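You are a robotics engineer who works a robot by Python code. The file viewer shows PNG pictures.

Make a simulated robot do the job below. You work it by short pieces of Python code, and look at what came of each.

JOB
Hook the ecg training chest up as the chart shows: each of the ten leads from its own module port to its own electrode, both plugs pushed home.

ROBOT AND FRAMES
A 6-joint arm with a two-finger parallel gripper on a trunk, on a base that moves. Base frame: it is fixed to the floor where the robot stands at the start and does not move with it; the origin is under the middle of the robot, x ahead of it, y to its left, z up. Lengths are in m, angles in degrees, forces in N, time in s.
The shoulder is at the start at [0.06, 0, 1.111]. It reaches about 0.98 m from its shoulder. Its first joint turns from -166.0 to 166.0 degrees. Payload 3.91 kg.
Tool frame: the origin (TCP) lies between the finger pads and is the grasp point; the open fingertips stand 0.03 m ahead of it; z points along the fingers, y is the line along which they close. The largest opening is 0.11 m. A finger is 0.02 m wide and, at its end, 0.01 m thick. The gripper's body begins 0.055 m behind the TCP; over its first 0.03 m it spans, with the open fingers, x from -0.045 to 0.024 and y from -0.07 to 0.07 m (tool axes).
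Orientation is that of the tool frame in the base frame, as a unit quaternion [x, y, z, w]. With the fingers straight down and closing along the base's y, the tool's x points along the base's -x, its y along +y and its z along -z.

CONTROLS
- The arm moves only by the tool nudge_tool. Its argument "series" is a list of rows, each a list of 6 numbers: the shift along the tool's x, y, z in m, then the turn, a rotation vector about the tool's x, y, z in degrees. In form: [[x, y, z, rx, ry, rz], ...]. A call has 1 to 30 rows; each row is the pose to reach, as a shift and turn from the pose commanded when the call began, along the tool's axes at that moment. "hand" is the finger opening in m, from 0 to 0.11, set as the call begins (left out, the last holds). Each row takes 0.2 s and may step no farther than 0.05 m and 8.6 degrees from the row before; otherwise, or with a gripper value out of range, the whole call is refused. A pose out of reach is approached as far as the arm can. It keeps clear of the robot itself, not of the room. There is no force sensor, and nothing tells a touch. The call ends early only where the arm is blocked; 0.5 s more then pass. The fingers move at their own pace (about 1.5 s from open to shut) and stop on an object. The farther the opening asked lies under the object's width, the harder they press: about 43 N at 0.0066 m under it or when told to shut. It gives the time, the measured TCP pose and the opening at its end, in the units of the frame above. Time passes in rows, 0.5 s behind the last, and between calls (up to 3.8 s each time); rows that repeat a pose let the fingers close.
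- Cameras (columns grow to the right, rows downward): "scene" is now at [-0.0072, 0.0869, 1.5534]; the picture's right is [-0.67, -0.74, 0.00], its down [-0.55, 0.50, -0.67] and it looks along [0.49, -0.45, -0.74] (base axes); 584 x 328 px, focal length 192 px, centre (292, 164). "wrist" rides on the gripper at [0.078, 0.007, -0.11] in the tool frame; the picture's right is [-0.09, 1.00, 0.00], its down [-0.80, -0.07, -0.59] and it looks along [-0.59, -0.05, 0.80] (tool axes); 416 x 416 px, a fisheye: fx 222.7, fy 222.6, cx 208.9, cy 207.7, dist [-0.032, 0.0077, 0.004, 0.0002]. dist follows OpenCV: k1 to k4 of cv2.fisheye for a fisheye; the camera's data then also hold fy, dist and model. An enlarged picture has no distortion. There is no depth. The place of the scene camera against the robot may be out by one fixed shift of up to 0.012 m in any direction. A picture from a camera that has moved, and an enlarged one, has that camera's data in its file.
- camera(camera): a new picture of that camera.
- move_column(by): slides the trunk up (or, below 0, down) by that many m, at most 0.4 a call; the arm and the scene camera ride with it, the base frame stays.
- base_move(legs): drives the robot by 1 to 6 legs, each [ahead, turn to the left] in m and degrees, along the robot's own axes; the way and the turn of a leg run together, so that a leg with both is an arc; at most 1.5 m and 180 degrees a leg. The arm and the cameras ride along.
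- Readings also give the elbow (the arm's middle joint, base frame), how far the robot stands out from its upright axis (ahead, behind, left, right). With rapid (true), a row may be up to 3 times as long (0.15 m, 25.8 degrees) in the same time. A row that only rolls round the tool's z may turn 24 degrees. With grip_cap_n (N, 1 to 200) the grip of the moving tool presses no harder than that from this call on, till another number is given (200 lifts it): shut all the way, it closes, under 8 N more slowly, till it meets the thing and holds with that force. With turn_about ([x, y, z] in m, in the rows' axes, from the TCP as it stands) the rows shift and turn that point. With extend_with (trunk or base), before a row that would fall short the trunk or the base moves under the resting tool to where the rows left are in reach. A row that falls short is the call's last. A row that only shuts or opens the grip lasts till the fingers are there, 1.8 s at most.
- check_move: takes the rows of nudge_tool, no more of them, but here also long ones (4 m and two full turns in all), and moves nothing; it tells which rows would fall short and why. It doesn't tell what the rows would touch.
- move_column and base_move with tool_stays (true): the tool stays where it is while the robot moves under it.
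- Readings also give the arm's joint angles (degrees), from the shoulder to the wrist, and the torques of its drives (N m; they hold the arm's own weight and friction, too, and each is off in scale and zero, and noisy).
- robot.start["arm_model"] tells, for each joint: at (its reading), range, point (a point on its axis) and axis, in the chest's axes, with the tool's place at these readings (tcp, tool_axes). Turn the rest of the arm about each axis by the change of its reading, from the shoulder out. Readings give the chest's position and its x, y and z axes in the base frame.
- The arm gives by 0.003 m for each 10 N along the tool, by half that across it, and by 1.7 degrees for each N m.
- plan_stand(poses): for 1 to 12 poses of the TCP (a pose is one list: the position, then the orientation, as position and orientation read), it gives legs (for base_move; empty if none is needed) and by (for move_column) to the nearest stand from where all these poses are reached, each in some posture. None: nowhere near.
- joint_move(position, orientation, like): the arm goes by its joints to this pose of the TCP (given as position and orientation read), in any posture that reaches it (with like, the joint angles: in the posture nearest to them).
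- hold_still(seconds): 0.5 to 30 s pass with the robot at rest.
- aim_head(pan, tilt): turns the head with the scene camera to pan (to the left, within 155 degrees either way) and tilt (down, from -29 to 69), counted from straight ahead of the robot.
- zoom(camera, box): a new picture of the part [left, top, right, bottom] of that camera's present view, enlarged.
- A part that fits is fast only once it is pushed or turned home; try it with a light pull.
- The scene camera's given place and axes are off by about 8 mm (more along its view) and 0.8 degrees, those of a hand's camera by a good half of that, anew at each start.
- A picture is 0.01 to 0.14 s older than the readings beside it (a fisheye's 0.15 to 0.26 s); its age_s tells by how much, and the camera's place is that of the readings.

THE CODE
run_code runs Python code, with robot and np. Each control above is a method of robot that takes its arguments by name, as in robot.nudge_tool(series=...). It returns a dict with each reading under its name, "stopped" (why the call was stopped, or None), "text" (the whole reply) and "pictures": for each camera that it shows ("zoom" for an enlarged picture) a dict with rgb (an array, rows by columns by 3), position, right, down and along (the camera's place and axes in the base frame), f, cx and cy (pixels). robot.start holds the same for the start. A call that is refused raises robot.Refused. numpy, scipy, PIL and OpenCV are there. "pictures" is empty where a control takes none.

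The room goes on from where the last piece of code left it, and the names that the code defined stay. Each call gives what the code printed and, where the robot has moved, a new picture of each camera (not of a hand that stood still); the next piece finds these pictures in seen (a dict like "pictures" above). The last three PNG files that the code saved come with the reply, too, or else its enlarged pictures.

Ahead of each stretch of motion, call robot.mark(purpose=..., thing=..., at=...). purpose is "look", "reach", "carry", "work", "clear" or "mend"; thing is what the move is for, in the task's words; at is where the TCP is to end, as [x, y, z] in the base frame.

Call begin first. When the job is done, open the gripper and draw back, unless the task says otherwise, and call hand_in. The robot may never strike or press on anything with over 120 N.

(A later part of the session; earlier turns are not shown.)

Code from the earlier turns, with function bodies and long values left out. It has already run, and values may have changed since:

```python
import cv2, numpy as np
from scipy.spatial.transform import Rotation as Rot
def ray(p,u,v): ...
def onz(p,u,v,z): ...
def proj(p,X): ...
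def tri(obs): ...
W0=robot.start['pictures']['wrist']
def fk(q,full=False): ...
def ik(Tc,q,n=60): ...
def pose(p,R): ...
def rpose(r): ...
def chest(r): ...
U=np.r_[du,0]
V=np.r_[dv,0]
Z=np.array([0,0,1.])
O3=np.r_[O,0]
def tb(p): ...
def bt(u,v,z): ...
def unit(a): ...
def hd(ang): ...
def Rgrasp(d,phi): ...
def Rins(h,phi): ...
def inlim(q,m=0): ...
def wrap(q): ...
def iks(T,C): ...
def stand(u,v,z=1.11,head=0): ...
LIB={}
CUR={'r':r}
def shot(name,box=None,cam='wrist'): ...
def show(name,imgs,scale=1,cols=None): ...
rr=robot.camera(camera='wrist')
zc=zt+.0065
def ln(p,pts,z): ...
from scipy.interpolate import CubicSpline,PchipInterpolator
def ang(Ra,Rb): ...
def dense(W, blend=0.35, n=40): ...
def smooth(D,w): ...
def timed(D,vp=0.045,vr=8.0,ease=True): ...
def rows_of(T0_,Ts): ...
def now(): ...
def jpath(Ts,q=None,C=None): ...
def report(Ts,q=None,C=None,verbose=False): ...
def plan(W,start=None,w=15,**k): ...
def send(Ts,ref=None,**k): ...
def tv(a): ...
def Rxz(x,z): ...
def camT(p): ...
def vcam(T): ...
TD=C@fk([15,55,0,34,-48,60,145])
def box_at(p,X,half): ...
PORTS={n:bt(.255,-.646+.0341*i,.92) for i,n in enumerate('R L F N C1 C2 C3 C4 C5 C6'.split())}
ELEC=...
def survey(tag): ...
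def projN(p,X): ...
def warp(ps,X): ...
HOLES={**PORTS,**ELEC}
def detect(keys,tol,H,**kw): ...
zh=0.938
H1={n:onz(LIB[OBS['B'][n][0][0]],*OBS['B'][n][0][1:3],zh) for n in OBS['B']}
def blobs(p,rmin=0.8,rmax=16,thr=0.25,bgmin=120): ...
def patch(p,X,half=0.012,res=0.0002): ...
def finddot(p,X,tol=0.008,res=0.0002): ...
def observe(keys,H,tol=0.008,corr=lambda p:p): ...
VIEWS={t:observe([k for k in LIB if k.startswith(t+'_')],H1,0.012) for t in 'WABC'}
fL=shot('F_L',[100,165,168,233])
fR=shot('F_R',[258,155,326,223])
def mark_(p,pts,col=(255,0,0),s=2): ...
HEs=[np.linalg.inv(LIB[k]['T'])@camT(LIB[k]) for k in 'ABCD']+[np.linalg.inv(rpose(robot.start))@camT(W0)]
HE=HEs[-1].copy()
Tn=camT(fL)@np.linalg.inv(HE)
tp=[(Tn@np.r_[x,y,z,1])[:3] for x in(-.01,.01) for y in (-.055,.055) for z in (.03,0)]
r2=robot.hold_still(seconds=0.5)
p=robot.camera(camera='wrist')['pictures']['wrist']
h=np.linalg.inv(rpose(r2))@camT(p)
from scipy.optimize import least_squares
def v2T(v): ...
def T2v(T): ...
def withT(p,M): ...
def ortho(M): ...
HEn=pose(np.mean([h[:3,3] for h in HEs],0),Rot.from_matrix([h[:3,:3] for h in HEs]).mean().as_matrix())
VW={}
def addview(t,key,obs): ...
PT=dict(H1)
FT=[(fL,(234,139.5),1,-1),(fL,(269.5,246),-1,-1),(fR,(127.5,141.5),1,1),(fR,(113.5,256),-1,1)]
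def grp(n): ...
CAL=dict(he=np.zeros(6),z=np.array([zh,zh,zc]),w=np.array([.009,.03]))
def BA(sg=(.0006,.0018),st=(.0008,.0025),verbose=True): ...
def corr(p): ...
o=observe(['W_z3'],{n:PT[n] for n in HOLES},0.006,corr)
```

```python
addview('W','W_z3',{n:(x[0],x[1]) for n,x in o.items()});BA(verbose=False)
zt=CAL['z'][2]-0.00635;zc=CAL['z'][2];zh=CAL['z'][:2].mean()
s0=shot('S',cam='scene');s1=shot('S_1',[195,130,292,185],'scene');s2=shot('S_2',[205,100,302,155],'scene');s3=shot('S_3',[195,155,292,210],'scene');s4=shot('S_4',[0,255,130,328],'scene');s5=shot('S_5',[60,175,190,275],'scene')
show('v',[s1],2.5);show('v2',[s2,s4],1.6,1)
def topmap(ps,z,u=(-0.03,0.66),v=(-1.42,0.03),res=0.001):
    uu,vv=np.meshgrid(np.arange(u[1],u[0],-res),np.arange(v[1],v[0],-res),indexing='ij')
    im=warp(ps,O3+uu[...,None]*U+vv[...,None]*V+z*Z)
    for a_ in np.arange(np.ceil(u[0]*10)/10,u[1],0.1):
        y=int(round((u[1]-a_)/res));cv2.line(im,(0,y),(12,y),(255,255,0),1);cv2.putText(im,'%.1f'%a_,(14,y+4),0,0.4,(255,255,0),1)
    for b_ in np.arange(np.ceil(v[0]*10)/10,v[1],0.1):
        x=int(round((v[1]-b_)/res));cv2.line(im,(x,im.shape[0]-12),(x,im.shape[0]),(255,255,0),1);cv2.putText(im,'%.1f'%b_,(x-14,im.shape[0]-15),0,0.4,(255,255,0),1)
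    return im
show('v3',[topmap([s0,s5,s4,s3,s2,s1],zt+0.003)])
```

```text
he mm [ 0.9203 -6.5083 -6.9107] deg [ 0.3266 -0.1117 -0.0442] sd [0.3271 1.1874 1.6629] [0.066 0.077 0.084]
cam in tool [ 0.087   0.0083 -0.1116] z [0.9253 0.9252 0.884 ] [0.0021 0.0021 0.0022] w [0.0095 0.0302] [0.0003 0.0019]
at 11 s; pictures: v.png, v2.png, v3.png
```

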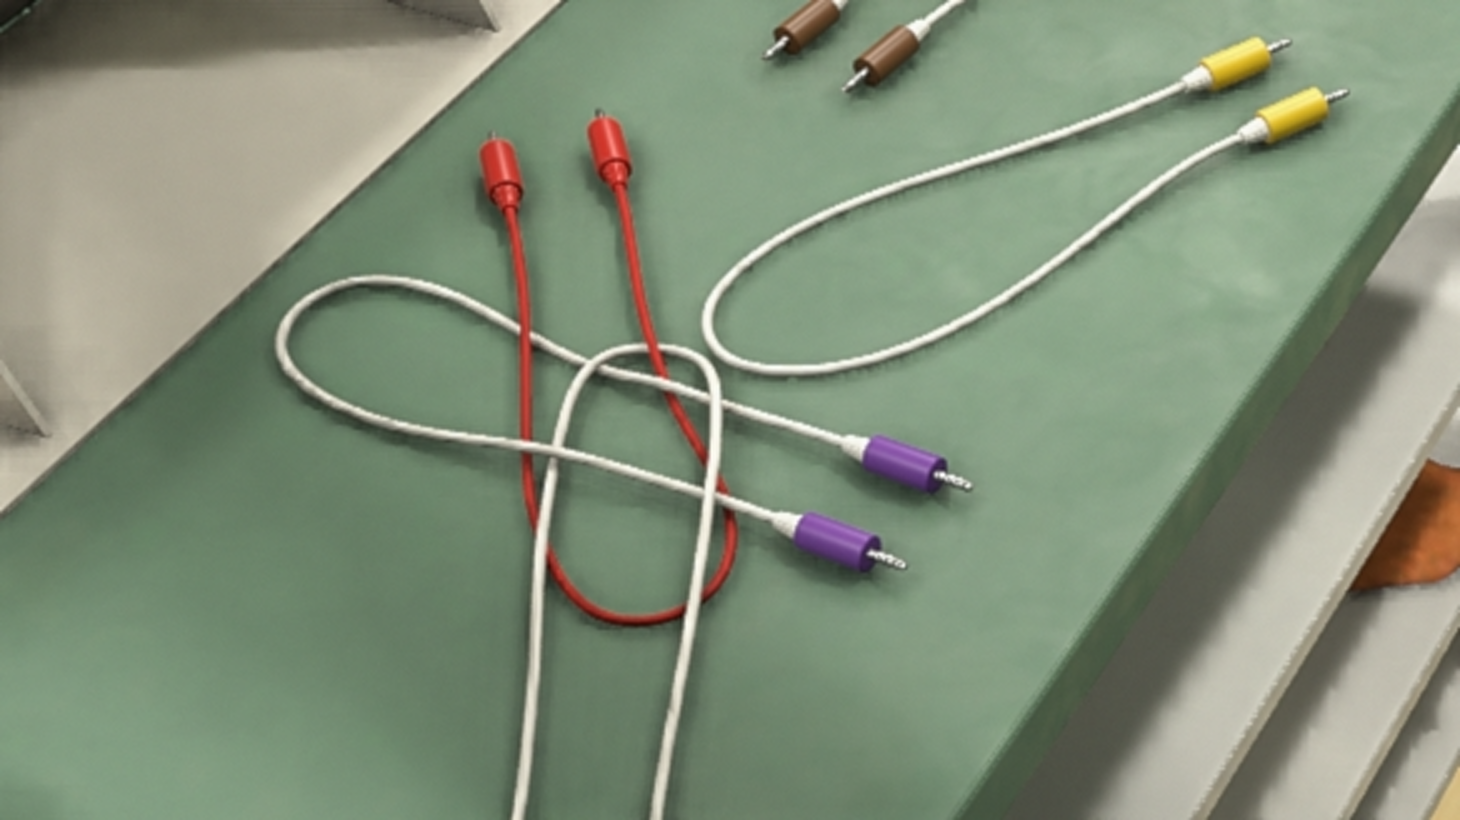

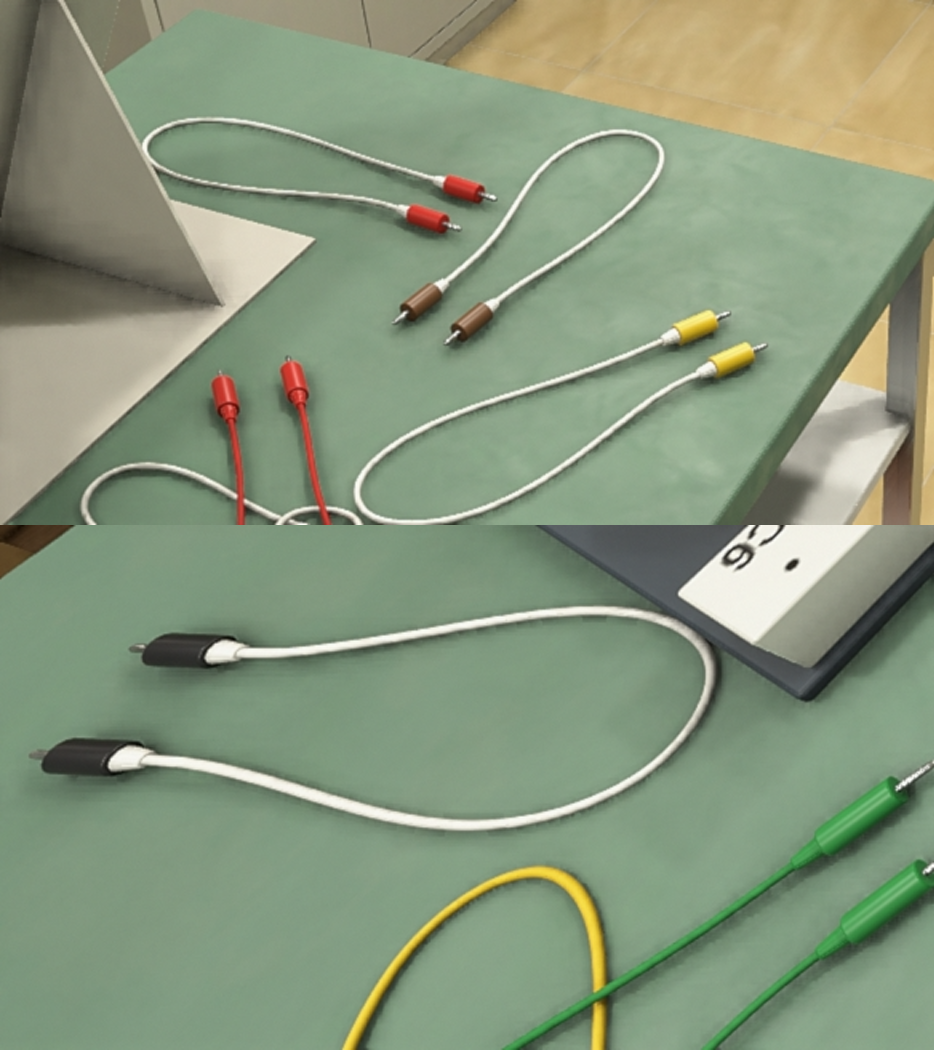

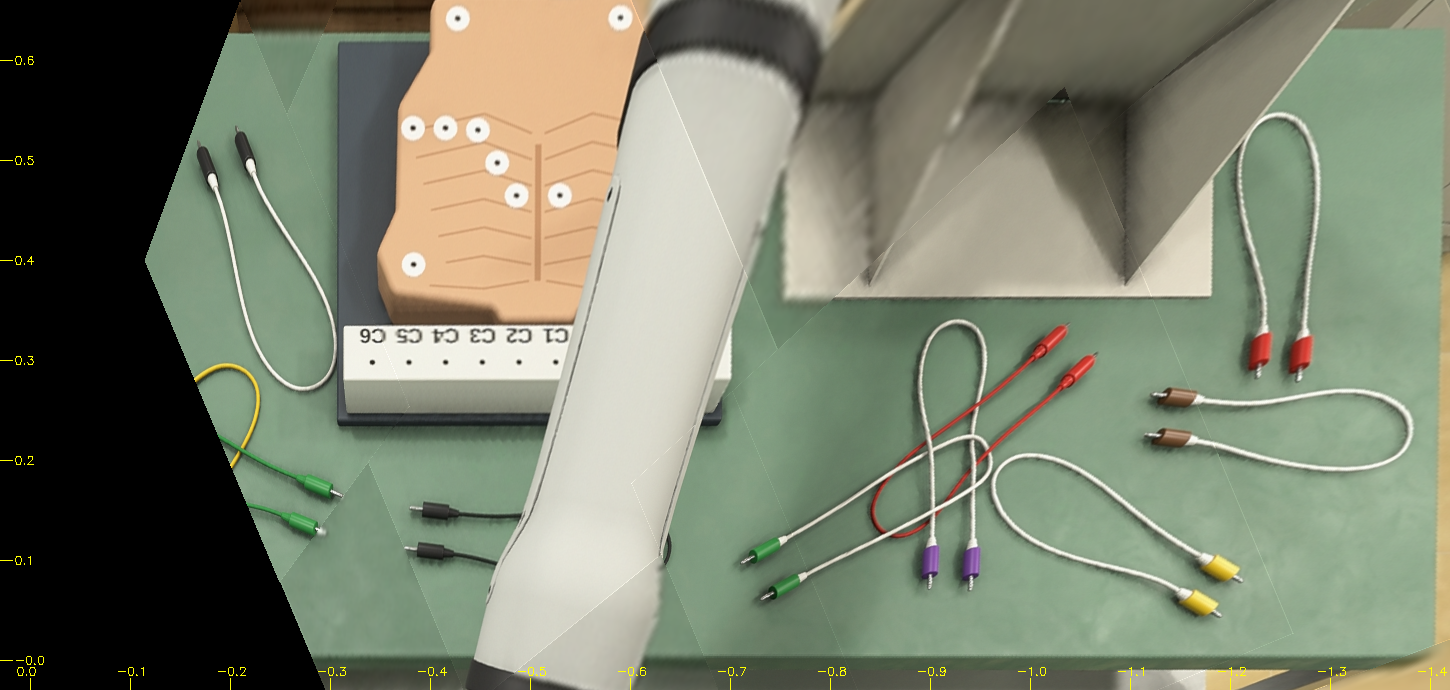

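```python
from scipy.ndimage import map_coordinates,gaussian_filter
DIM=dict(pin=0.013,rp=0.002,bar=0.025,rb=0.00635)
def outline(p,F,a_,D=None,smax=1.0):
    # F: centre of the barrel's front face; a_: unit axis toward the pin. returns 3D outline points, outward 3D normals, tags
    D=D or DIM;o=p['position'];w=o-F;wp=w-a_*(w@a_);dist=np.linalg.norm(wp);e1=wp/dist;e2=np.cross(a_,e1);P=[];N=[];G=[]
    for r_,ss,tag in ((D['rb'],-np.linspace(.002,D['bar']-.002,12),'b'),(D['rp'],np.linspace(.004,D['pin']-.003,6),'p')):
        c=r_/dist;s=np.sqrt(1-c*c)
        for sg in(-1,1):
            n=c*e1+sg*s*e2
            for t in ss:
                if -t<=smax:P.append(F+a_*t+r_*n);N.append(n);G.append(tag)
    for s0,sg,tag in((0,1,'f'),(-D['bar'],-1,'r')):
        if -s0>smax:continue
        for th in np.radians([-62,-52,-42,-32,32,42,52,62] if tag=='f' else [-65,-55,55,65]):
            n=np.cos(th)*e1+np.sin(th)*e2;X=F+a_*s0+D['rb']*n;tg=np.cross(a_,n);nn=unit(np.cross(tg,X-o));nn*=np.sign(nn@a_)*sg
            P.append(X);N.append(nn);G.append(tag)
    Cc=F+a_*(D['pin']-D['rp']);vw=unit(Cc-o);f1=unit(a_-vw*(a_@vw));f2=np.cross(vw,f1)
    for th in np.radians([-50,-25,0,25,50]):
        n=np.cos(th)*f1+np.sin(th)*f2;P.append(Cc+D['rp']*n);N.append(n);G.append('t')
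    return np.array(P),np.array(N),np.array(G)
def edges(p,P,N,rng_):
    if 'sm' not in p: p['sm']=np.stack([gaussian_filter(p['rgb'][...,c].astype(float),0.8) for c in range(3)])
    uv=projN(p,P);n=projN(p,P+1e-4*N)-uv;n/=np.linalg.norm(n,axis=1)[:,None];tg=n[:,::-1]*[1,-1]
    s=np.arange(-rng_-1,rng_+1.01,0.25);out=[];st=[]
    for i in range(len(P)):
        pr=0
        for k in(-1.5,0,1.5):
            xy=uv[i]+s[:,None]*n[i]+k*tg[i]-0.5;pr=pr+np.array([map_coordinates(p['sm'][c],[xy[:,1],xy[:,0]],order=1,mode='nearest') for c in range(3)])/3
        g=np.linalg.norm(pr[:,8:]-pr[:,:-8],axis=0)/2;ss=s[4:-4];gw=g*np.exp(-0.5*(ss/(rng_*0.8))**2);j=gw.argmax()
        lo,hi=max(0,j-6),min(len(g),j+7);w=np.clip(g[lo:hi]-0.6*g[lo:hi].max(),0,None)+1e-9
        out.append(uv[i]+n[i]*(w@ss[lo:hi])/w.sum());st.append(g[j])
    return np.array(out),n,np.array(st)
def fitplug(p,F,a_,prior,free=(),smax=1.0,rngs=(10,6,4,3),wts=None,D=None):
    D=dict(D or DIM);F=np.array(F,float);a_=unit(a_);wts=wts or dict(b=1,p=.6,f=.7,r=.5,t=.6)
    for rg in rngs:
        P,N,G=outline(p,F,a_,D,smax);E,n,st=edges(p,P,N,rg);w=np.array([wts[g] for g in G])*np.clip(st/8,0,1)
        b1=unit(np.cross(a_,[.3,.5,.8]));b2=np.cross(a_,b1)
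        def un(x):
            D2=dict(D)
            for k,y in zip(free,x[5:]):D2[k]=D[k]+y
            return F+x[:3],unit(a_+x[3]*b1+x[4]*b2),D2
        def res(x):
            F2,a2,D2=un(x);return np.r_[w*((projN(p,outline(p,F2,a2,D2,smax)[0])-E)*n).sum(1)/0.5,prior(F2,a2)]
        s=least_squares(res,np.zeros(5+len(free)),x_scale=np.r_[[1e-3]*3,[.02]*2,[1e-3]*len(free)],loss='cauchy',f_scale=1.5)
        F,a_,D=un(s.x)
    e=((projN(p,outline(p,F,a_,D,smax)[0])-E)*n).sum(1)
    return dict(F=F,a=a_,D=D,E=E,res={g:round(float(np.median(e[G==g])),2) for g in set(G)},rms=float(np.median(np.abs(e))),smax=smax)
def drawfit(p,f,s=2,extra=()):
    im=cv2.resize(np.ascontiguousarray(p['rgb']),None,fx=s,fy=s,interpolation=cv2.INTER_CUBIC)
    for uv in projN(p,outline(p,f['F'],f['a'],f.get('D'),f.get('smax',1))[0]):cv2.circle(im,(int(uv[0]*s),int(uv[1]*s)),1,(255,0,255),-1)
    for X in extra:
        uv=proj(p,X)*s;cv2.drawMarker(im,(int(uv[0]),int(uv[1])),(0,255,255),cv2.MARKER_CROSS,11,1)
    return im
def ontable(sz=0.0002,sa=0.01): return lambda F,a_:np.array([(F[2]-zc)/sz,a_[2]/sa])
ims=[]
for k,tip,back in [('A_yel',(175,123),(109,236)),('A_yel',(261,189),(191,294)),('A_grn',(125,135),(249,176)),('A_grn',(110,252),(226,290)),('A_blk',(303,199),(205,192))]:
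    p=withT(LIB[k],VW['A']['M']);A_=onz(p,*tip,zc);B_=onz(p,*back,zc);d_=unit(A_-B_)
    f=fitplug(p,A_-0.013*d_,d_,ontable(),free=('pin','rp','bar','rb'),rngs=(5,4,3,3));print({k:round(v*1000,2) for k,v in f['D'].items()},f['res'],f['rms']);ims.append(drawfit(p,f,2))
show('v',[ims[0],ims[2]])
```

```text
{'pin': np.float64(13.03), 'rp': np.float64(0.62), 'bar': np.float64(25.84), 'rb': np.float64(6.43)} {np.str_('t'): -0.02, np.str_('f'): -0.01, np.str_('b'): -0.01, np.str_('r'): 0.0, np.str_('p'): -0.06} 0.14451941365967336
{'pin': np.float64(13.01), 'rp': np.float64(0.64), 'bar': np.float64(25.85), 'rb': np.float64(6.45)} {np.str_('t'): -0.04, np.str_('f'): -0.02, np.str_('b'): -0.0, np.str_('r'): 0.01, np.str_('p'): -0.05} 0.16147594127496262
{'pin': np.float64(13.54), 'rp': np.float64(0.61), 'bar': np.float64(26.29), 'rb': np.float64(6.32)} {np.str_('t'): -0.05, np.str_('f'): 0.01, np.str_('b'): -0.03, np.str_('r'): -0.05, np.str_('p'): 0.04} 0.2483290063971149
{'pin': np.float64(13.47), 'rp': np.float64(0.65), 'bar': np.float64(26.3), 'rb': np.float64(6.3)} {np.str_('t'): -0.15, np.str_('f'): 0.04, np.str_('b'): 0.01, np.str_('r'): -0.0, np.str_('p'): -0.03} 0.2192437968812397
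{'pin': np.float64(13.62), 'rp': np.float64(0.94), 'bar': np.float64(24.46), 'rb': np.float64(6.25)} {np.str_('t'): 0.02, np.str_('f'): 0.04, np.str_('b'): -0.01, np.str_('r'): -0.04, np.str_('p'): -0.07} 0.07897227161976768
at 11 s; pictures: v.png
```

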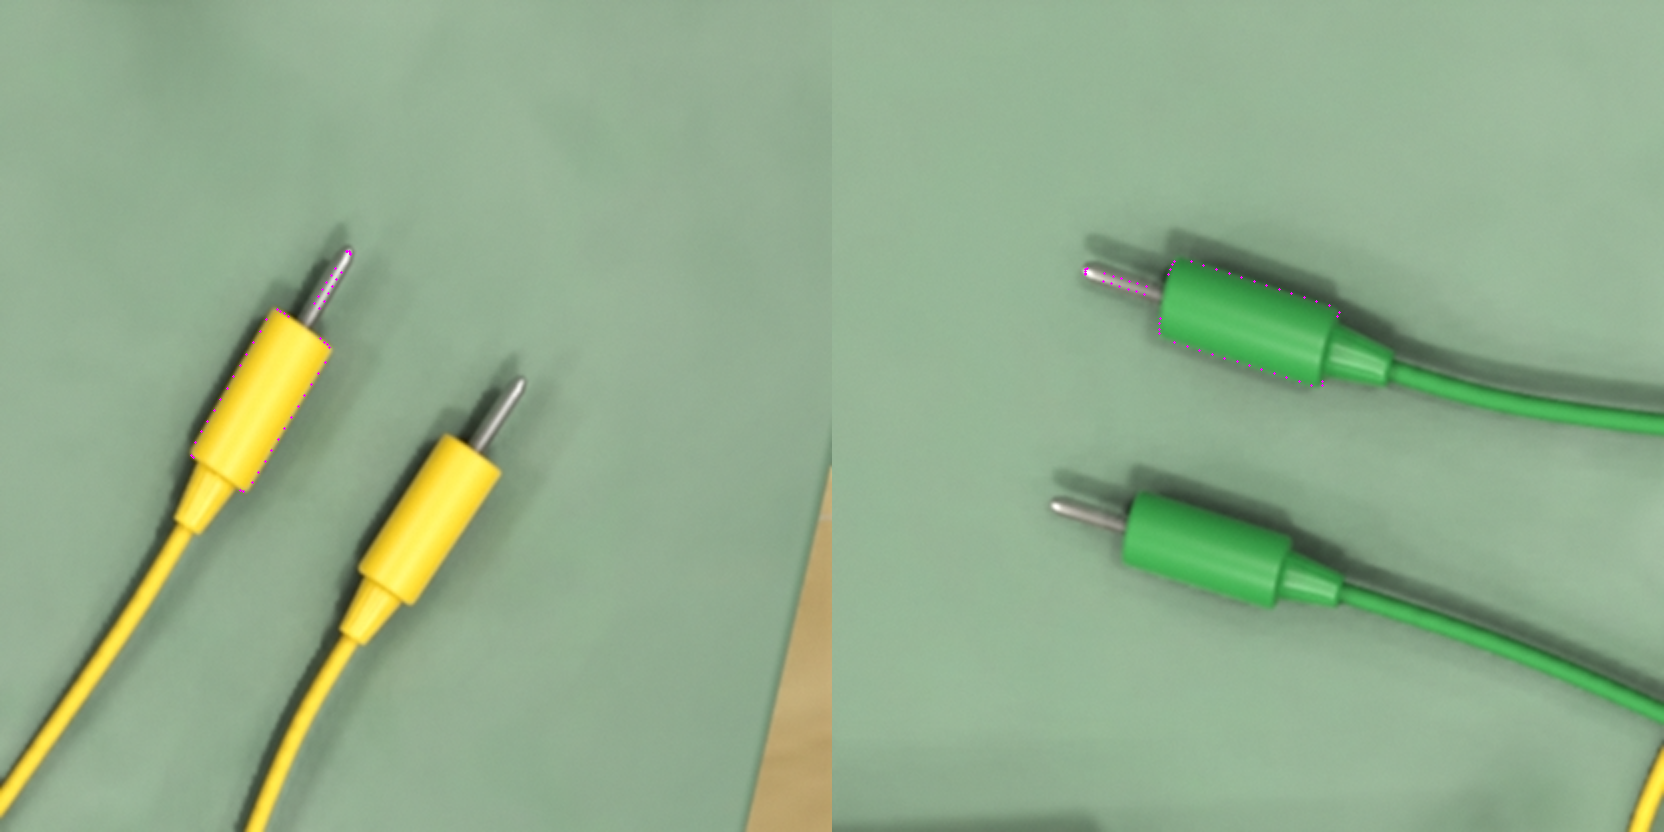

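```python
DIM.update(pin=0.0138,bar=0.026,rb=0.0064);zt=zc-0.0065
pB=withT(LIB['B'],VW['B']['M'])
show('v',[LIB['B']['rgb'][100:170,335:405]],10)
def Tgrasp(F,d,phi=35,back=0.008,clear=0.001,up=0.0):
    d=unit([d[0],d[1],0]);R=Rgrasp(d,phi);K=np.array(F)-(DIM['bar']-back)*d;K[2]=zt+clear+up
    return pose(K+0.0095*R[:,0]-0.030*R[:,2],R)
def head(d): return float(np.degrees(np.arctan2(d@V,d@U)))
C=chest(CUR['r'])
for tip,back in [((380,132),(369.5,119)),((369.5,148),(358,135))]:
    A_=onz(pB,*tip,zc);B_=onz(pB,*back,zc);d_=unit(A_-B_);print(tb(A_),tb(B_),head(d_))
    for phi in (35,40):
      for dy in (-6,0,6):
        T=Tgrasp(A_-0.014*d_,hd(head(d_)+dy),phi);o,w=iks(T,C);print(phi,dy,round(w,3),[(np.round(q).astype(int).tolist(),inlim(q)) for q in o])
```

```text
[ 0.4966 -0.169   0.884 ] [ 0.4588 -0.1821  0.884 ] 18.977896906937442
35 -6 0.574 [([-21, 53, 0, 96, -163, 25, -10], True), ([-21, 53, 0, 96, 17, -25, 170], True)]
35 0 0.572 [([-18, 53, 0, 96, -180, 24, 0], False), ([-18, 53, 0, 96, 0, -24, 180], False)]
35 6 0.574 [([-16, 53, 0, 96, 164, 24, 10], False), ([-16, 53, 0, 96, -16, -25, -170], True)]
40 -6 0.584 [([-20, 53, 0, 93, -158, 17, -16], True), ([-20, 53, 0, 93, 22, -17, 164], True)]
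40 0 0.583 [([-18, 53, 0, 93, -179, 16, 0], False), ([-18, 53, 0, 93, 1, -16, 180], False)]
40 6 0.584 [([-16, 53, 0, 93, 159, 17, 15], True), ([-16, 53, 0, 93, -21, -17, -165], True)]
[ 0.5118 -0.2057  0.884 ] [ 0.4715 -0.2194  0.884 ] 18.699501733864366
35 -6 0.576 [([-17, 54, 0, 95, -170, 24, -6], False), ([-17, 54, 0, 95, 10, -24, 174], False)]
35 0 0.576 [([-15, 54, 0, 95, 173, 24, 4], False), ([-15, 54, 0, 95, -7, -24, -176], False)]
35 6 0.578 [([-12, 54, 0, 94, 157, 25, 15], True), ([-12, 54, 0, 94, -23, -25, -165], True)]
40 -6 0.587 [([-17, 53, 0, 93, -167, 16, -10], False), ([-17, 53, 0, 93, 13, -16, 170], True)]
40 0 0.587 [([-15, 53, 0, 93, 171, 16, 7], False), ([-15, 53, 0, 93, -9, -16, -173], False)]
40 6 0.589 [([-13, 53, 0, 92, 149, 17, 22], True), ([-13, 53, 0, 92, -31, -17, -158], True)]
at 11 s; pictures: v.png
```

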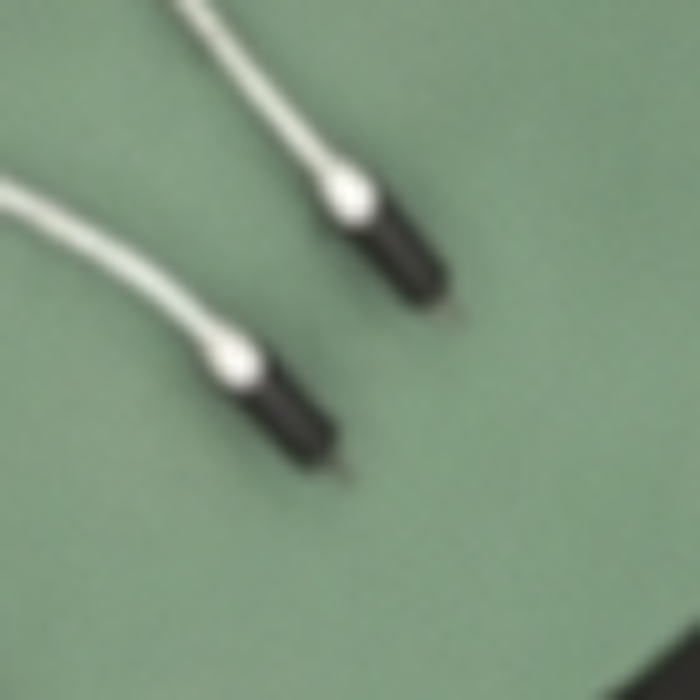

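```python
def jdense(qs,C=None,Tstart=None,Tend=None,n=200):
    C=chest(CUR['r']) if C is None else C;qs=np.array(qs,float)
    s=np.r_[0,np.cumsum(np.linalg.norm(np.diff(qs,axis=0)*[2,2,0,1.5,.6,.8,.5],axis=1))];s/=s[-1]
    f=PchipInterpolator(s,qs) if len(qs)>2 else (lambda t:qs[0]+(qs[1]-qs[0])*t)
    ts=np.linspace(0,1,n);D=[C@fk(f(t)) for t in ts]
    e0=T2v(np.linalg.inv(D[0])@Tstart) if Tstart is not None else np.zeros(6);e1=T2v(np.linalg.inv(D[-1])@Tend) if Tend is not None else np.zeros(6)
    return [T@v2T(e0*(1-t)+e1*t) for T,t in zip(D,ts)]
def qnow(): return np.array(CUR['r']['joint angles'],float)
Cm=stand(-0.304,-0.70,1.11)
Tg=Tgrasp(PT['k2']-0.0138*hd(89),hd(89));Tp=Tg.copy();Tp[2,3]+=0.16
qp,e=ik(np.linalg.inv(Cm)@Tp,[-19,30,0,130,115,56,0]);print(qp,e)
D_=jdense([qnow(),qp],Tstart=now());P_=timed(D_);Q=report(P_,verbose=True)
print(robot.check_move(series=rows_of(now(),P_))['text'])
```

```text
[-16.1685  19.0953   0.     129.1303  82.9737  52.0468  39.6408] 6.302751726681684e-06
20 rows; lim ok True ikerr 0.0000 maxstep [ 2  3  0  7 10  1  8] end [-16  19   0 129  83  52  40]
[ 0.5208 -0.7395  1.2217] [ 14  54   0  38 -45  59 143]
[ 0.5209 -0.7051  1.1978] [ 13  52   0  42 -40  59 138]
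[ 0.5178 -0.6688  1.175 ] [ 11  50   0  46 -34  59 133]
[ 0.5115 -0.6314  1.154 ] [ 10  49   0  50 -27  58 128]
[ 0.5023 -0.5935  1.135 ] [  9  47   0  55 -21  58 124]
[ 0.4902 -0.5554  1.1182] [  7  46   0  59 -15  58 119]
[ 0.4756 -0.5173  1.1034] [  6  44   0  63  -9  57 114]
[ 0.4585 -0.4795  1.0907] [  4  42   0  68  -3  57 109]
[ 0.4391 -0.4422  1.0801] [  3  41   0  72   3  57 104]
[ 0.4176 -0.4055  1.0716] [ 1 39  0 76  9 56 99]
[ 0.3941 -0.3696  1.065 ] [ 0 37  0 81 16 56 94]
[ 0.3687 -0.3348  1.0603] [-2 35  0 86 22 55 88]
[ 0.3415 -0.3011  1.0575] [-3 34  0 91 29 55 83]
[ 0.3125 -0.2688  1.0562] [-5 32  0 96 36 55 77]
[ 0.2817 -0.2383  1.0565] [ -7  30   0 101  44  54  71]
[ 0.249  -0.2098  1.0579] [ -9  27   0 107  52  54  64]
[ 0.2142 -0.184   1.06  ] [-11  25   0 114  61  53  57]
[ 0.177  -0.1619  1.0622] [-13  22   0 121  71  53  49]
[ 0.1473 -0.1486  1.0633] [-15  20   0 126  79  52  43]
[ 0.1329 -0.1438  1.0634] [-16  19   0 129  83  52  40]
every row is in reach
at 11 s; pictures: scene, wrist
```

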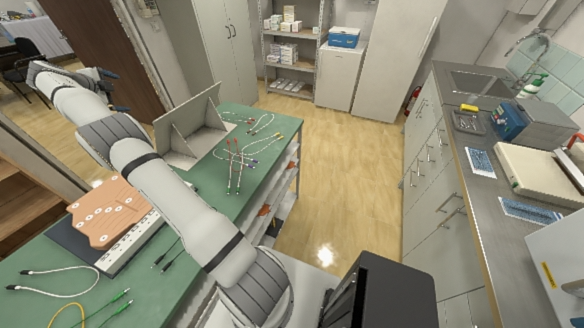

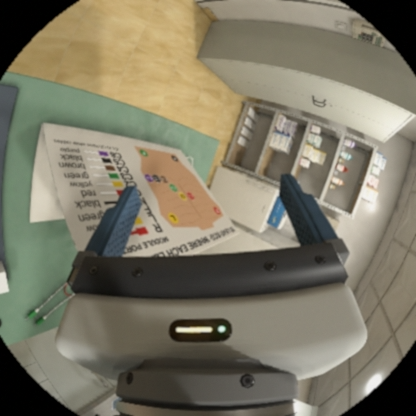

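```python
robot.mark(purpose='reach',thing='black lead (N), first plug',at=Tg[:3,3].tolist())
send(P_,hand=0.03)
e_=shot('E');e1=shot('E_1',[0,0,416,416])
c=tb(CUR['r']['chest position']);hdg=head(chest(CUR['r'])[:3,0]);print(c,hdg)
r=robot.base_move(legs=[[-0.058,0],[0,-90-hdg],[c[1]+0.70,0],[0,90],[0.058,0]]);CUR['r']=r
print(r['text'],r['stopped']);print(tb(r['chest position']),head(chest(r)[:3,0]),tb(r['position']))
r=robot.aim_head(pan=0,tilt=48);CUR['r']=r
show('v',[e_],2)
```

```text
t 15.8 tcp [ 0.1344 -0.143   1.0672] err mm [1.5 0.8 3.8] deg 0.23 open 0.0305 q [-16.2, 18.8, 0.0, 128.8, 82.7, 52.0, 40.3] stopped None
[-0.3046 -0.4265  1.11  ] 0.7089209785813122
time: 27.6
position: [0.4666, -0.1366, 1.0674]
orientation: [0.723, 0.513, 0.379, -0.266]
opening: 0.0305
joint angles: [-16.2, 18.9, 0.0, 128.6, 82.6, 52.2, 40.3]
joint torques: [1.23, -13.81, 0.04, -4.99, 0.51, 0.81, -0.11]
elbow: [0.1792, -0.2848, 1.4772]
trunk travel left (down, up): [-0.536, 0.074]
robot x, y, heading: [-0.0441, -0.2577, -18.3]
stands out: [0.499, 0.26, 0.309, 0.263]
chest position: [-0.0422, -0.2589, 1.1106]
chest axes: [[0.9484, -0.3172, 0.0002], [0.3172, 0.9484, -0.0001], [-0.0001, 0.0001, 1.0]]
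head pan, tilt: [-68.0, 45.0] None
[-0.3084 -0.703   1.1106] 1.4717027486647123 [ 0.1281 -0.4143  1.0674]
at 29 s; pictures: scene, wrist, v.png
```

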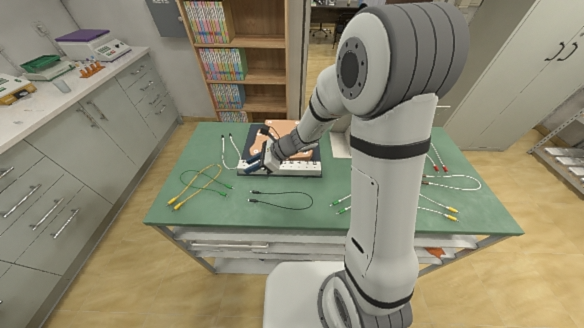

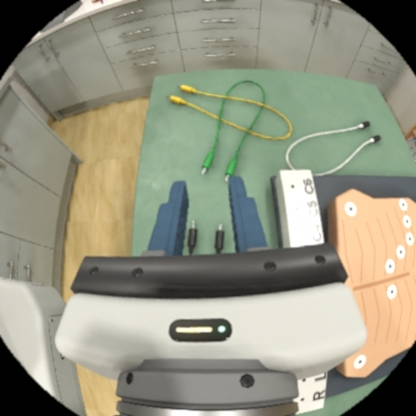

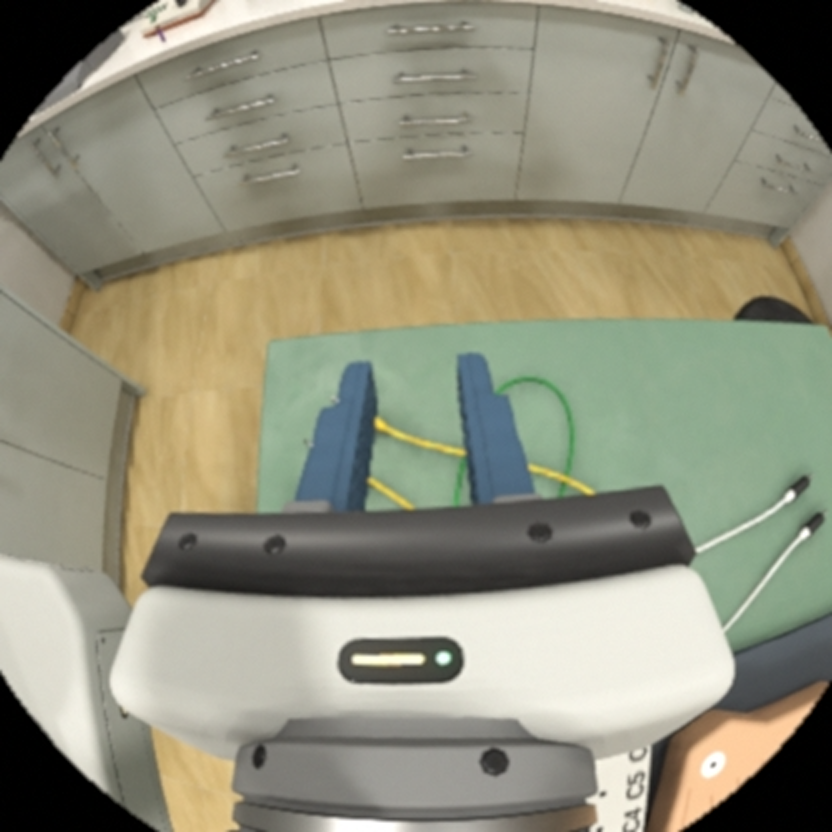

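```python
def holeshots(tag,names=None,half=36):
    p=corr(shot(tag));keys=[];done=[]
    for n in (names or HOLES):
        uv=proj(p,PT[n])
        if not(8<uv[0]<408 and 8<uv[1]<408) or np.hypot(*(uv-208))>238:continue
        if any(np.abs(uv-c).max()<half-12 for c in done):continue
        b=box_at(p,PT[n],half);done.append(np.array([b[0]+half,b[1]+half]));shot(tag+'_'+n,b);keys.append(tag+'_'+n)
    return keys
keys=holeshots('G')
o=observe(keys,{n:PT[n] for n in HOLES},0.006,corr);print({n:(np.round(1000*(tb(x[3])-tb(PT[n]))[:2],1).tolist(),round(x[2],2)) for n,x in o.items()})
gk=shot('G_k',[170,200,240,270]);gg=shot('G_g',[185,135,255,205])
show('v',[mark_(corr(gk),[PT['k1'],PT['k2']]),mark_(corr(gg),[PT['g1'],PT['g2']])])
```

```text
{'R': ([1.4, 3.0], 0.63), 'L': ([1.1, 4.4], 0.59), 'C5': ([-0.0, 2.4], 0.22), 'C6': ([-0.2, 2.1], 0.6), 'eL': ([-0.3, 2.6], 0.6), 'eR': ([0.7, 3.4], 0.69), 'e1': ([-0.1, 3.4], 0.7), 'e2': ([-0.3, 3.2], 0.73), 'e3': ([-0.5, 3.2], 0.7), 'e4': ([-0.8, 3.3], 0.72), 'e5': ([-1.0, 3.3], 0.71), 'e6': ([-1.2, 3.1], 0.71)}
at 29 s; pictures: v.png
```

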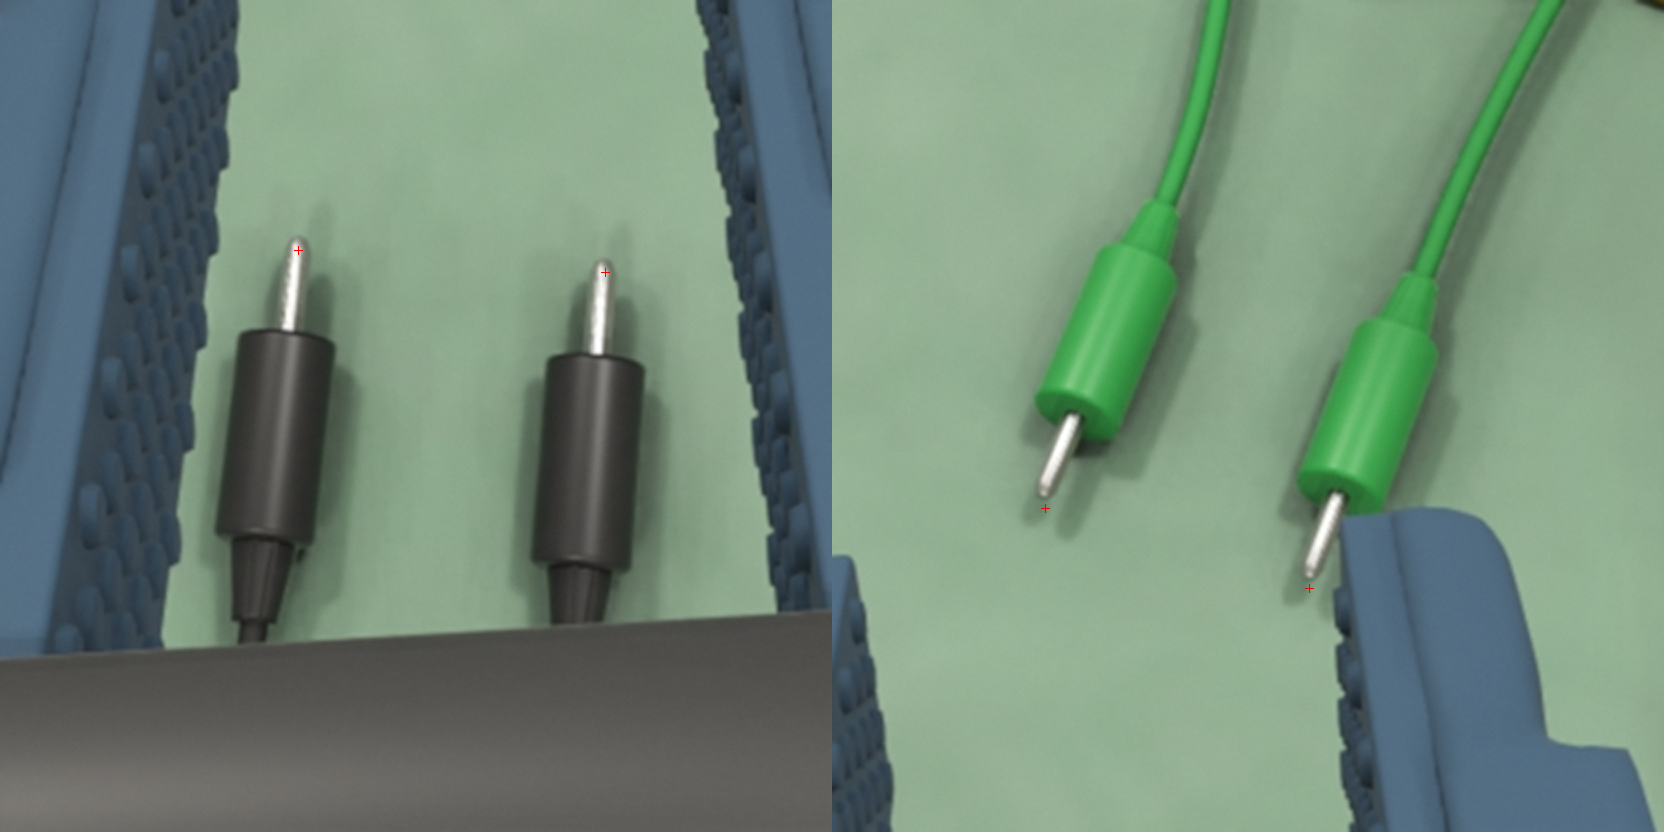

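```python
addview('G','G',{n:(x[0],x[1]) for n,x in o.items() if x[2]>0.3 and n not in('L',)})
VW['G']['obs'].update(k1=('G_k',(149.7,119.5)),k2=('G_k',(302,131)),g1=('G_g',(106,249)),g2=('G_g',(238.5,289)))
BA()
zc=CAL['z'][2];zt=zc-0.0065;zh=CAL['z'][:2].mean()
p=withT(gk,VW['G']['M']);ims=[];KF={}
for n,tip,back in [('k1',(149.7,119),(132,268)),('k2',(302,131),(290,283))]:
    A_=onz(p,*tip,zc);B_=onz(p,*back,zc);d_=unit(A_-B_)
    f=fitplug(p,A_-0.0138*d_,d_,ontable(),free=('pin','bar','rb'),rngs=(6,4,3,3),wts=dict(b=1,p=.05,f=.7,r=.5,t=.6));print({k:round(v*1000,2) for k,v in f['D'].items()},f['rms'],tb(f['F']),head(f['a']));ims.append(drawfit(p,f,2));KF[n]=f
show('v',ims)
```

```text
he mm [ 0.5199 -5.7235 -8.4563] deg [ 0.3283  0.0087 -0.071 ] sd [0.2834 0.4904 0.7279] [0.0581 0.0575 0.0747]
cam in tool [ 0.0873  0.008  -0.1133] z [0.9268 0.9268 0.8853] [0.0008 0.0008 0.0009] w [0.0095 0.0289] [0.0003 0.0008]
prior [ 0.1 -1.  -1.4  0.6  0.  -0.1  0.  -0.6]
gA [ 0.5 -1.  -0.7  0.4 -0.5  0.4]
tA [-0.2 -1.  -0.3  0.7  0.6  0.5]
oA rms 0.25 max 0.8 n 13
gB [-0.   0.2 -0.6 -0.6 -0.6  0.4]
tB [-1.3  0.1  1.3 -0.3  0.3  0.3]
oB rms 0.14 max 0.3 n 15
gC [ 0.2 -1.1  0.2  0.2  1.1 -1. ]
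tC [ 1.  -0.8  0.8  0.   1.  -2.2]
oC rms 0.27 max 1.0 n 22
gW [-0.2  0.2 -0.   0.1 -0.7 -0.4]
tW [-0.3 -0.1 -0.4  0.5 -1.1  0.2]
oW rms 0.10 max 0.4 n 18
gG [-1.4  0.7 -1.   0.   0.8  1.2]
tG [ 0.2  1.6  0.1 -0.1 -0.4  0.5]
oG rms 0.13 max 0.4 n 14
f [ 0.6  0.   0.8  1.  -0.3  0.3 -0.3 -0.5]
{'pin': np.float64(11.96), 'rp': 2.0, 'bar': np.float64(26.16), 'rb': np.float64(6.22)} 0.14116032135994144 [ 0.0961 -0.3799  0.8853] 82.36129150775487
{'pin': np.float64(12.26), 'rp': 2.0, 'bar': np.float64(26.28), 'rb': np.float64(6.22)} 0.22337607712679072 [ 0.1356 -0.3853  0.8853] 82.35646812621411
at 29 s; pictures: v.png
```

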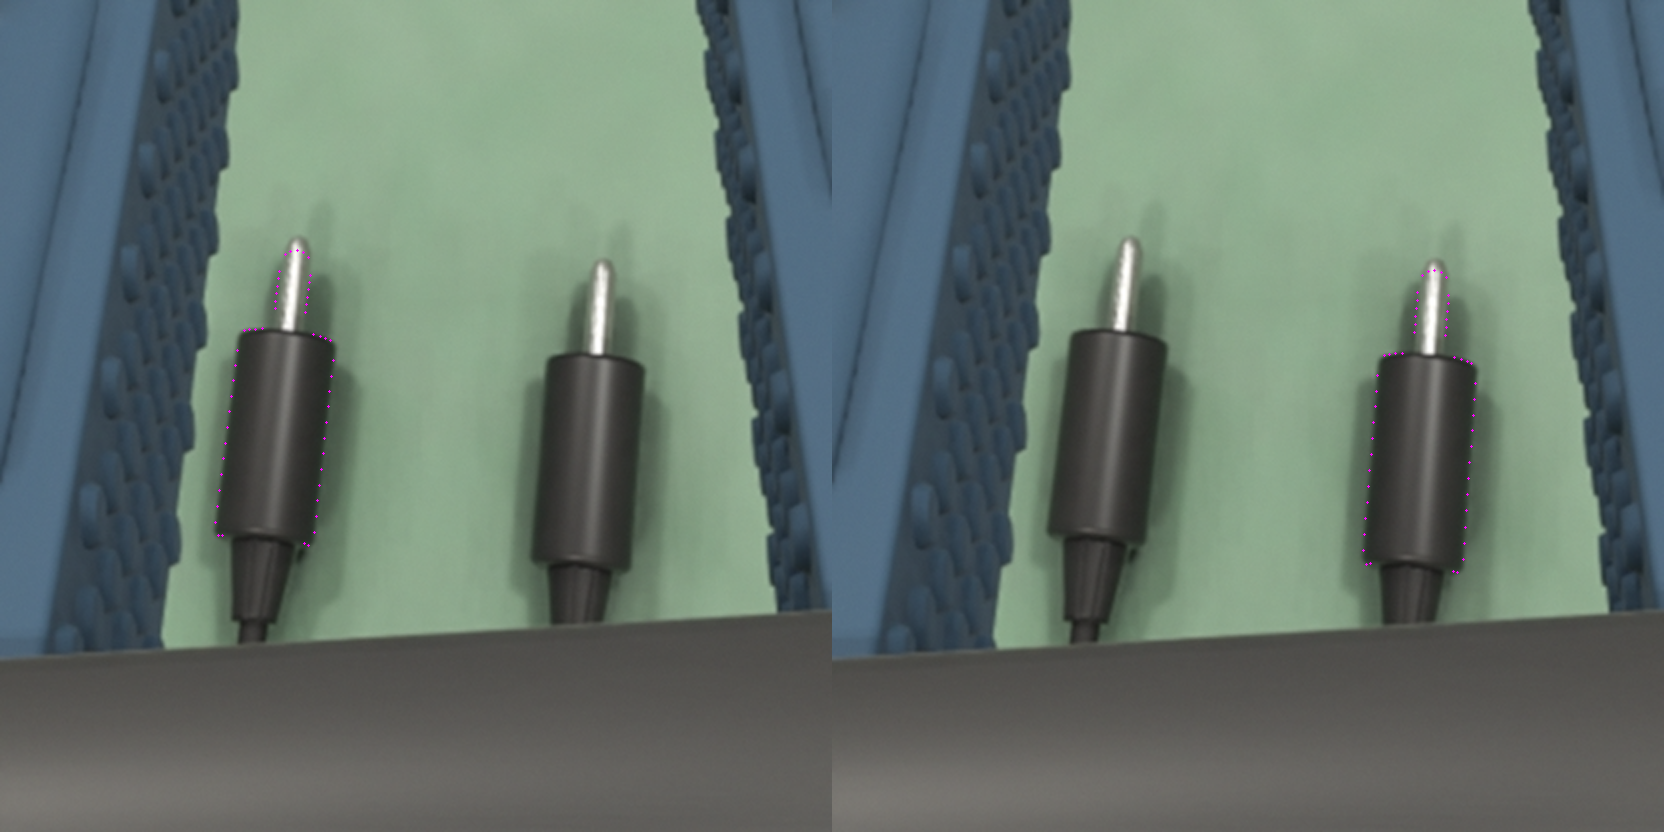

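```python
zt=zc-0.0064
def Tgrasp(F,d,phi=35,back=0.008,clear=0.001,up=0.0):
    d=unit([d[0],d[1],0]);R=Rgrasp(d,phi);K=np.array(F)-(DIM['bar']-back)*d;K[2]=zt+clear+up
    return pose(K+0.0095*R[:,0]-0.029*R[:,2],R)
def mix(A,B,t): return A@v2T(t*T2v(np.linalg.inv(A)@B))
def fuse(p): return mix(ortho(camT(p))@np.linalg.inv(HEn),p['T'],0.35)
def corr(p): return withT(p,fuse(p)@CAL['H'])
def est(): return fuse(shot('tmp'))
def up(T,dz): T=T.copy();T[2,3]+=dz;return T
def shift(T,d): T=T.copy();T[:3,3]+=d;return T
Tg=Tgrasp(KF['k2']['F'],KF['k2']['a']);T_=est()
P_=plan([up(Tg,0.022)],T_);report(P_)
send(P_,T_)
def look_plug(tag,F,a_,smax=1.0,half=35,free=(),prior=None,rngs=(14,8,4,3)):
    p0=corr(shot(tag));p=corr(shot(tag+'_z',box_at(p0,np.array(F)-0.006*np.array(a_),half)))
    f=fitplug(p,F,a_,prior or ontable(),free=free,smax=smax,rngs=rngs,wts=dict(b=1,p=.02,f=.8,r=.5,t=.1));f['p']=p;f['T']=fuse(p)
    print(tag,'F',tb(f['F']),'head %.1f'%head(f['a']),'az %.3f'%f['a'][2],'rms %.2f'%f['rms'],{k:round(f['D'][k]*1000,2) for k in free})
    return f
f=look_plug('N1',KF['k2']['F'],KF['k2']['a'],free=('bar','rb'));show('v',[drawfit(f['p'],f)])
```

```text
5 rows; lim ok True ikerr 0.0000 maxstep [0 5 0 2 8 1 8] end [-16  38   0 132 109  51  11]
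t 30.9 tcp [ 0.1303 -0.4213  0.9245] err mm [-0.4 -0.1 -1.9] deg 0.23 open 0.0305 q [-16.3, 38.2, 0.0, 132.7, 109.2, 51.5, 10.4] stopped None
N1 F [ 0.1355 -0.3848  0.8853] head 82.3 az -0.002 rms 0.37 {'bar': np.float64(23.65), 'rb': np.float64(6.21)}
at 31 s; pictures: scene, wrist, v.png
```

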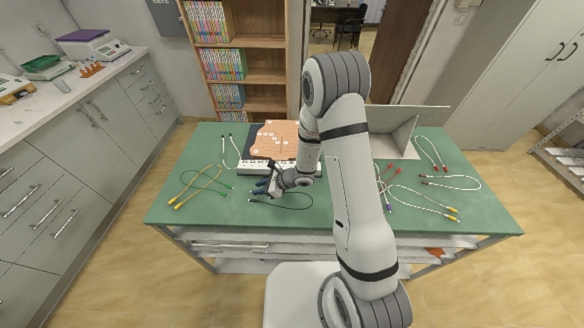

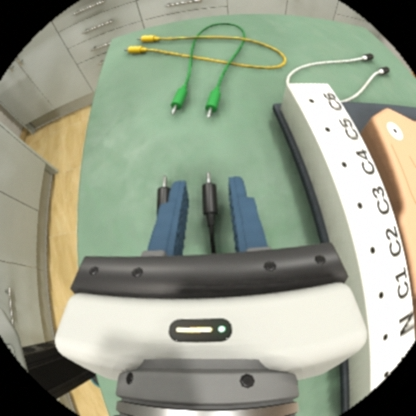

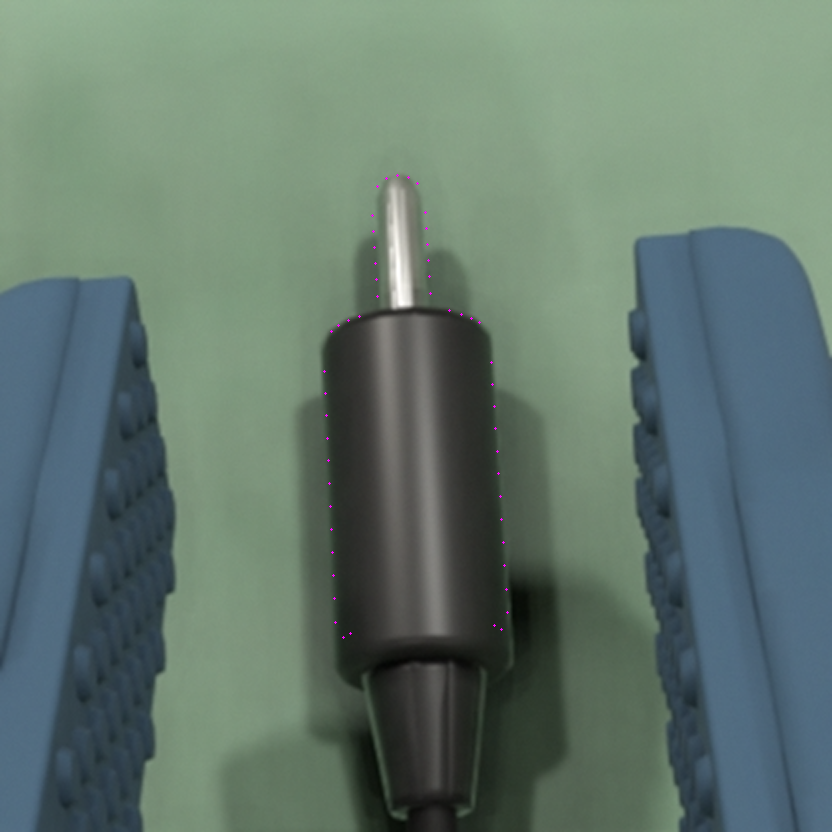

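```python
DIM.update(rb=0.00622,rp=0.0016,bar=0.0261,pin=0.0139)
keys=holeshots('H',list(PORTS)+['eL'])
o=observe(keys,{n:PT[n] for n in HOLES},0.004,corr);print({n:(np.round(1000*(tb(x[3])-tb(PT[n]))[:2],1).tolist(),round(x[2],2)) for n,x in o.items()})
addview('H','H',{n:(x[0],x[1]) for n,x in o.items() if x[2]>0.4});VW['H']['obs']['k2']=('N1_z',(199,87.5))
BA(verbose=False);zc=CAL['z'][2];zt=zc-0.0063;zh=CAL['z'][:2].mean()
T_=VW['H']['M']@np.linalg.inv(CAL['H']);print(tb(T_[:3,3]),tb(est()[:3,3]))
p=withT(LIB['N1_z'],VW['H']['M']);f=fitplug(p,f['F'],f['a'],ontable(),wts=dict(b=1,p=.02,f=.8,r=.05,t=.1));print(tb(f['F']))
Tg=Tgrasp(f['F'],f['a'],clear=0.0012)
send(plan([Tg],T_,vp=0.012),T_)
def grip(w=0.0,n=1,**k):
    rr=robot.nudge_tool(series=[[0.0]*6]*n,hand=w,**k);CUR['r']=rr;print('t',rr['time'],'open',rr['opening'],'tcp',tb(rr['position']),rr['stopped']);return rr
f=look_plug('N2',f['F'],f['a']);print('corner z above table',(f['T']@[-0.0095,0,0.029,1])[2]-zt,'plug in tool',np.linalg.inv(f['T'])@np.r_[f['F'],1])
show('v',[drawfit(f['p'],f)])
```

```text
{'L': ([-0.6, 0.7], 0.7), 'F': ([-0.6, 0.5], 0.71), 'N': ([-0.5, 0.5], 0.73), 'C1': ([-0.4, 0.5], 0.73), 'C2': ([-0.3, 0.4], 0.75), 'C3': ([-0.2, 0.4], 0.7), 'C4': ([-0.1, 0.3], 0.69), 'C5': ([-0.1, 0.3], 0.72), 'C6': ([-0.0, 0.3], 0.74), 'eL': ([-0.2, 0.1], 0.71)}
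he mm [ 0.5814 -5.6695 -8.6446] deg [ 0.3208 -0.0003 -0.0809] sd [0.2644 0.3958 0.627 ] [0.0499 0.051  0.0713]
cam in tool [ 0.0874  0.008  -0.1135] z [0.9269 0.9269 0.8856] [0.0006 0.0007 0.0007] w [0.0095 0.0287] [0.0003 0.0007]
[ 0.1309 -0.4219  0.9245] [ 0.1309 -0.4216  0.9244]
[ 0.1355 -0.3853  0.8856]
t 31.8 tcp [ 0.1294 -0.4206  0.9048] err mm [-1.3  0.8 -0.1] deg 0.38 open 0.0305 q [-16.4, 41.2, 0.0, 132.1, 111.0, 52.2, 7.7] stopped None
N2 F [ 0.1341 -0.3848  0.8854] head 82.3 az -0.002 rms 0.54 {}
corner z above table 0.0080185883241769 plug in tool [-0.002  -0.0014  0.0431  1.    ]
at 32 s; pictures: scene, wrist, v.png
```

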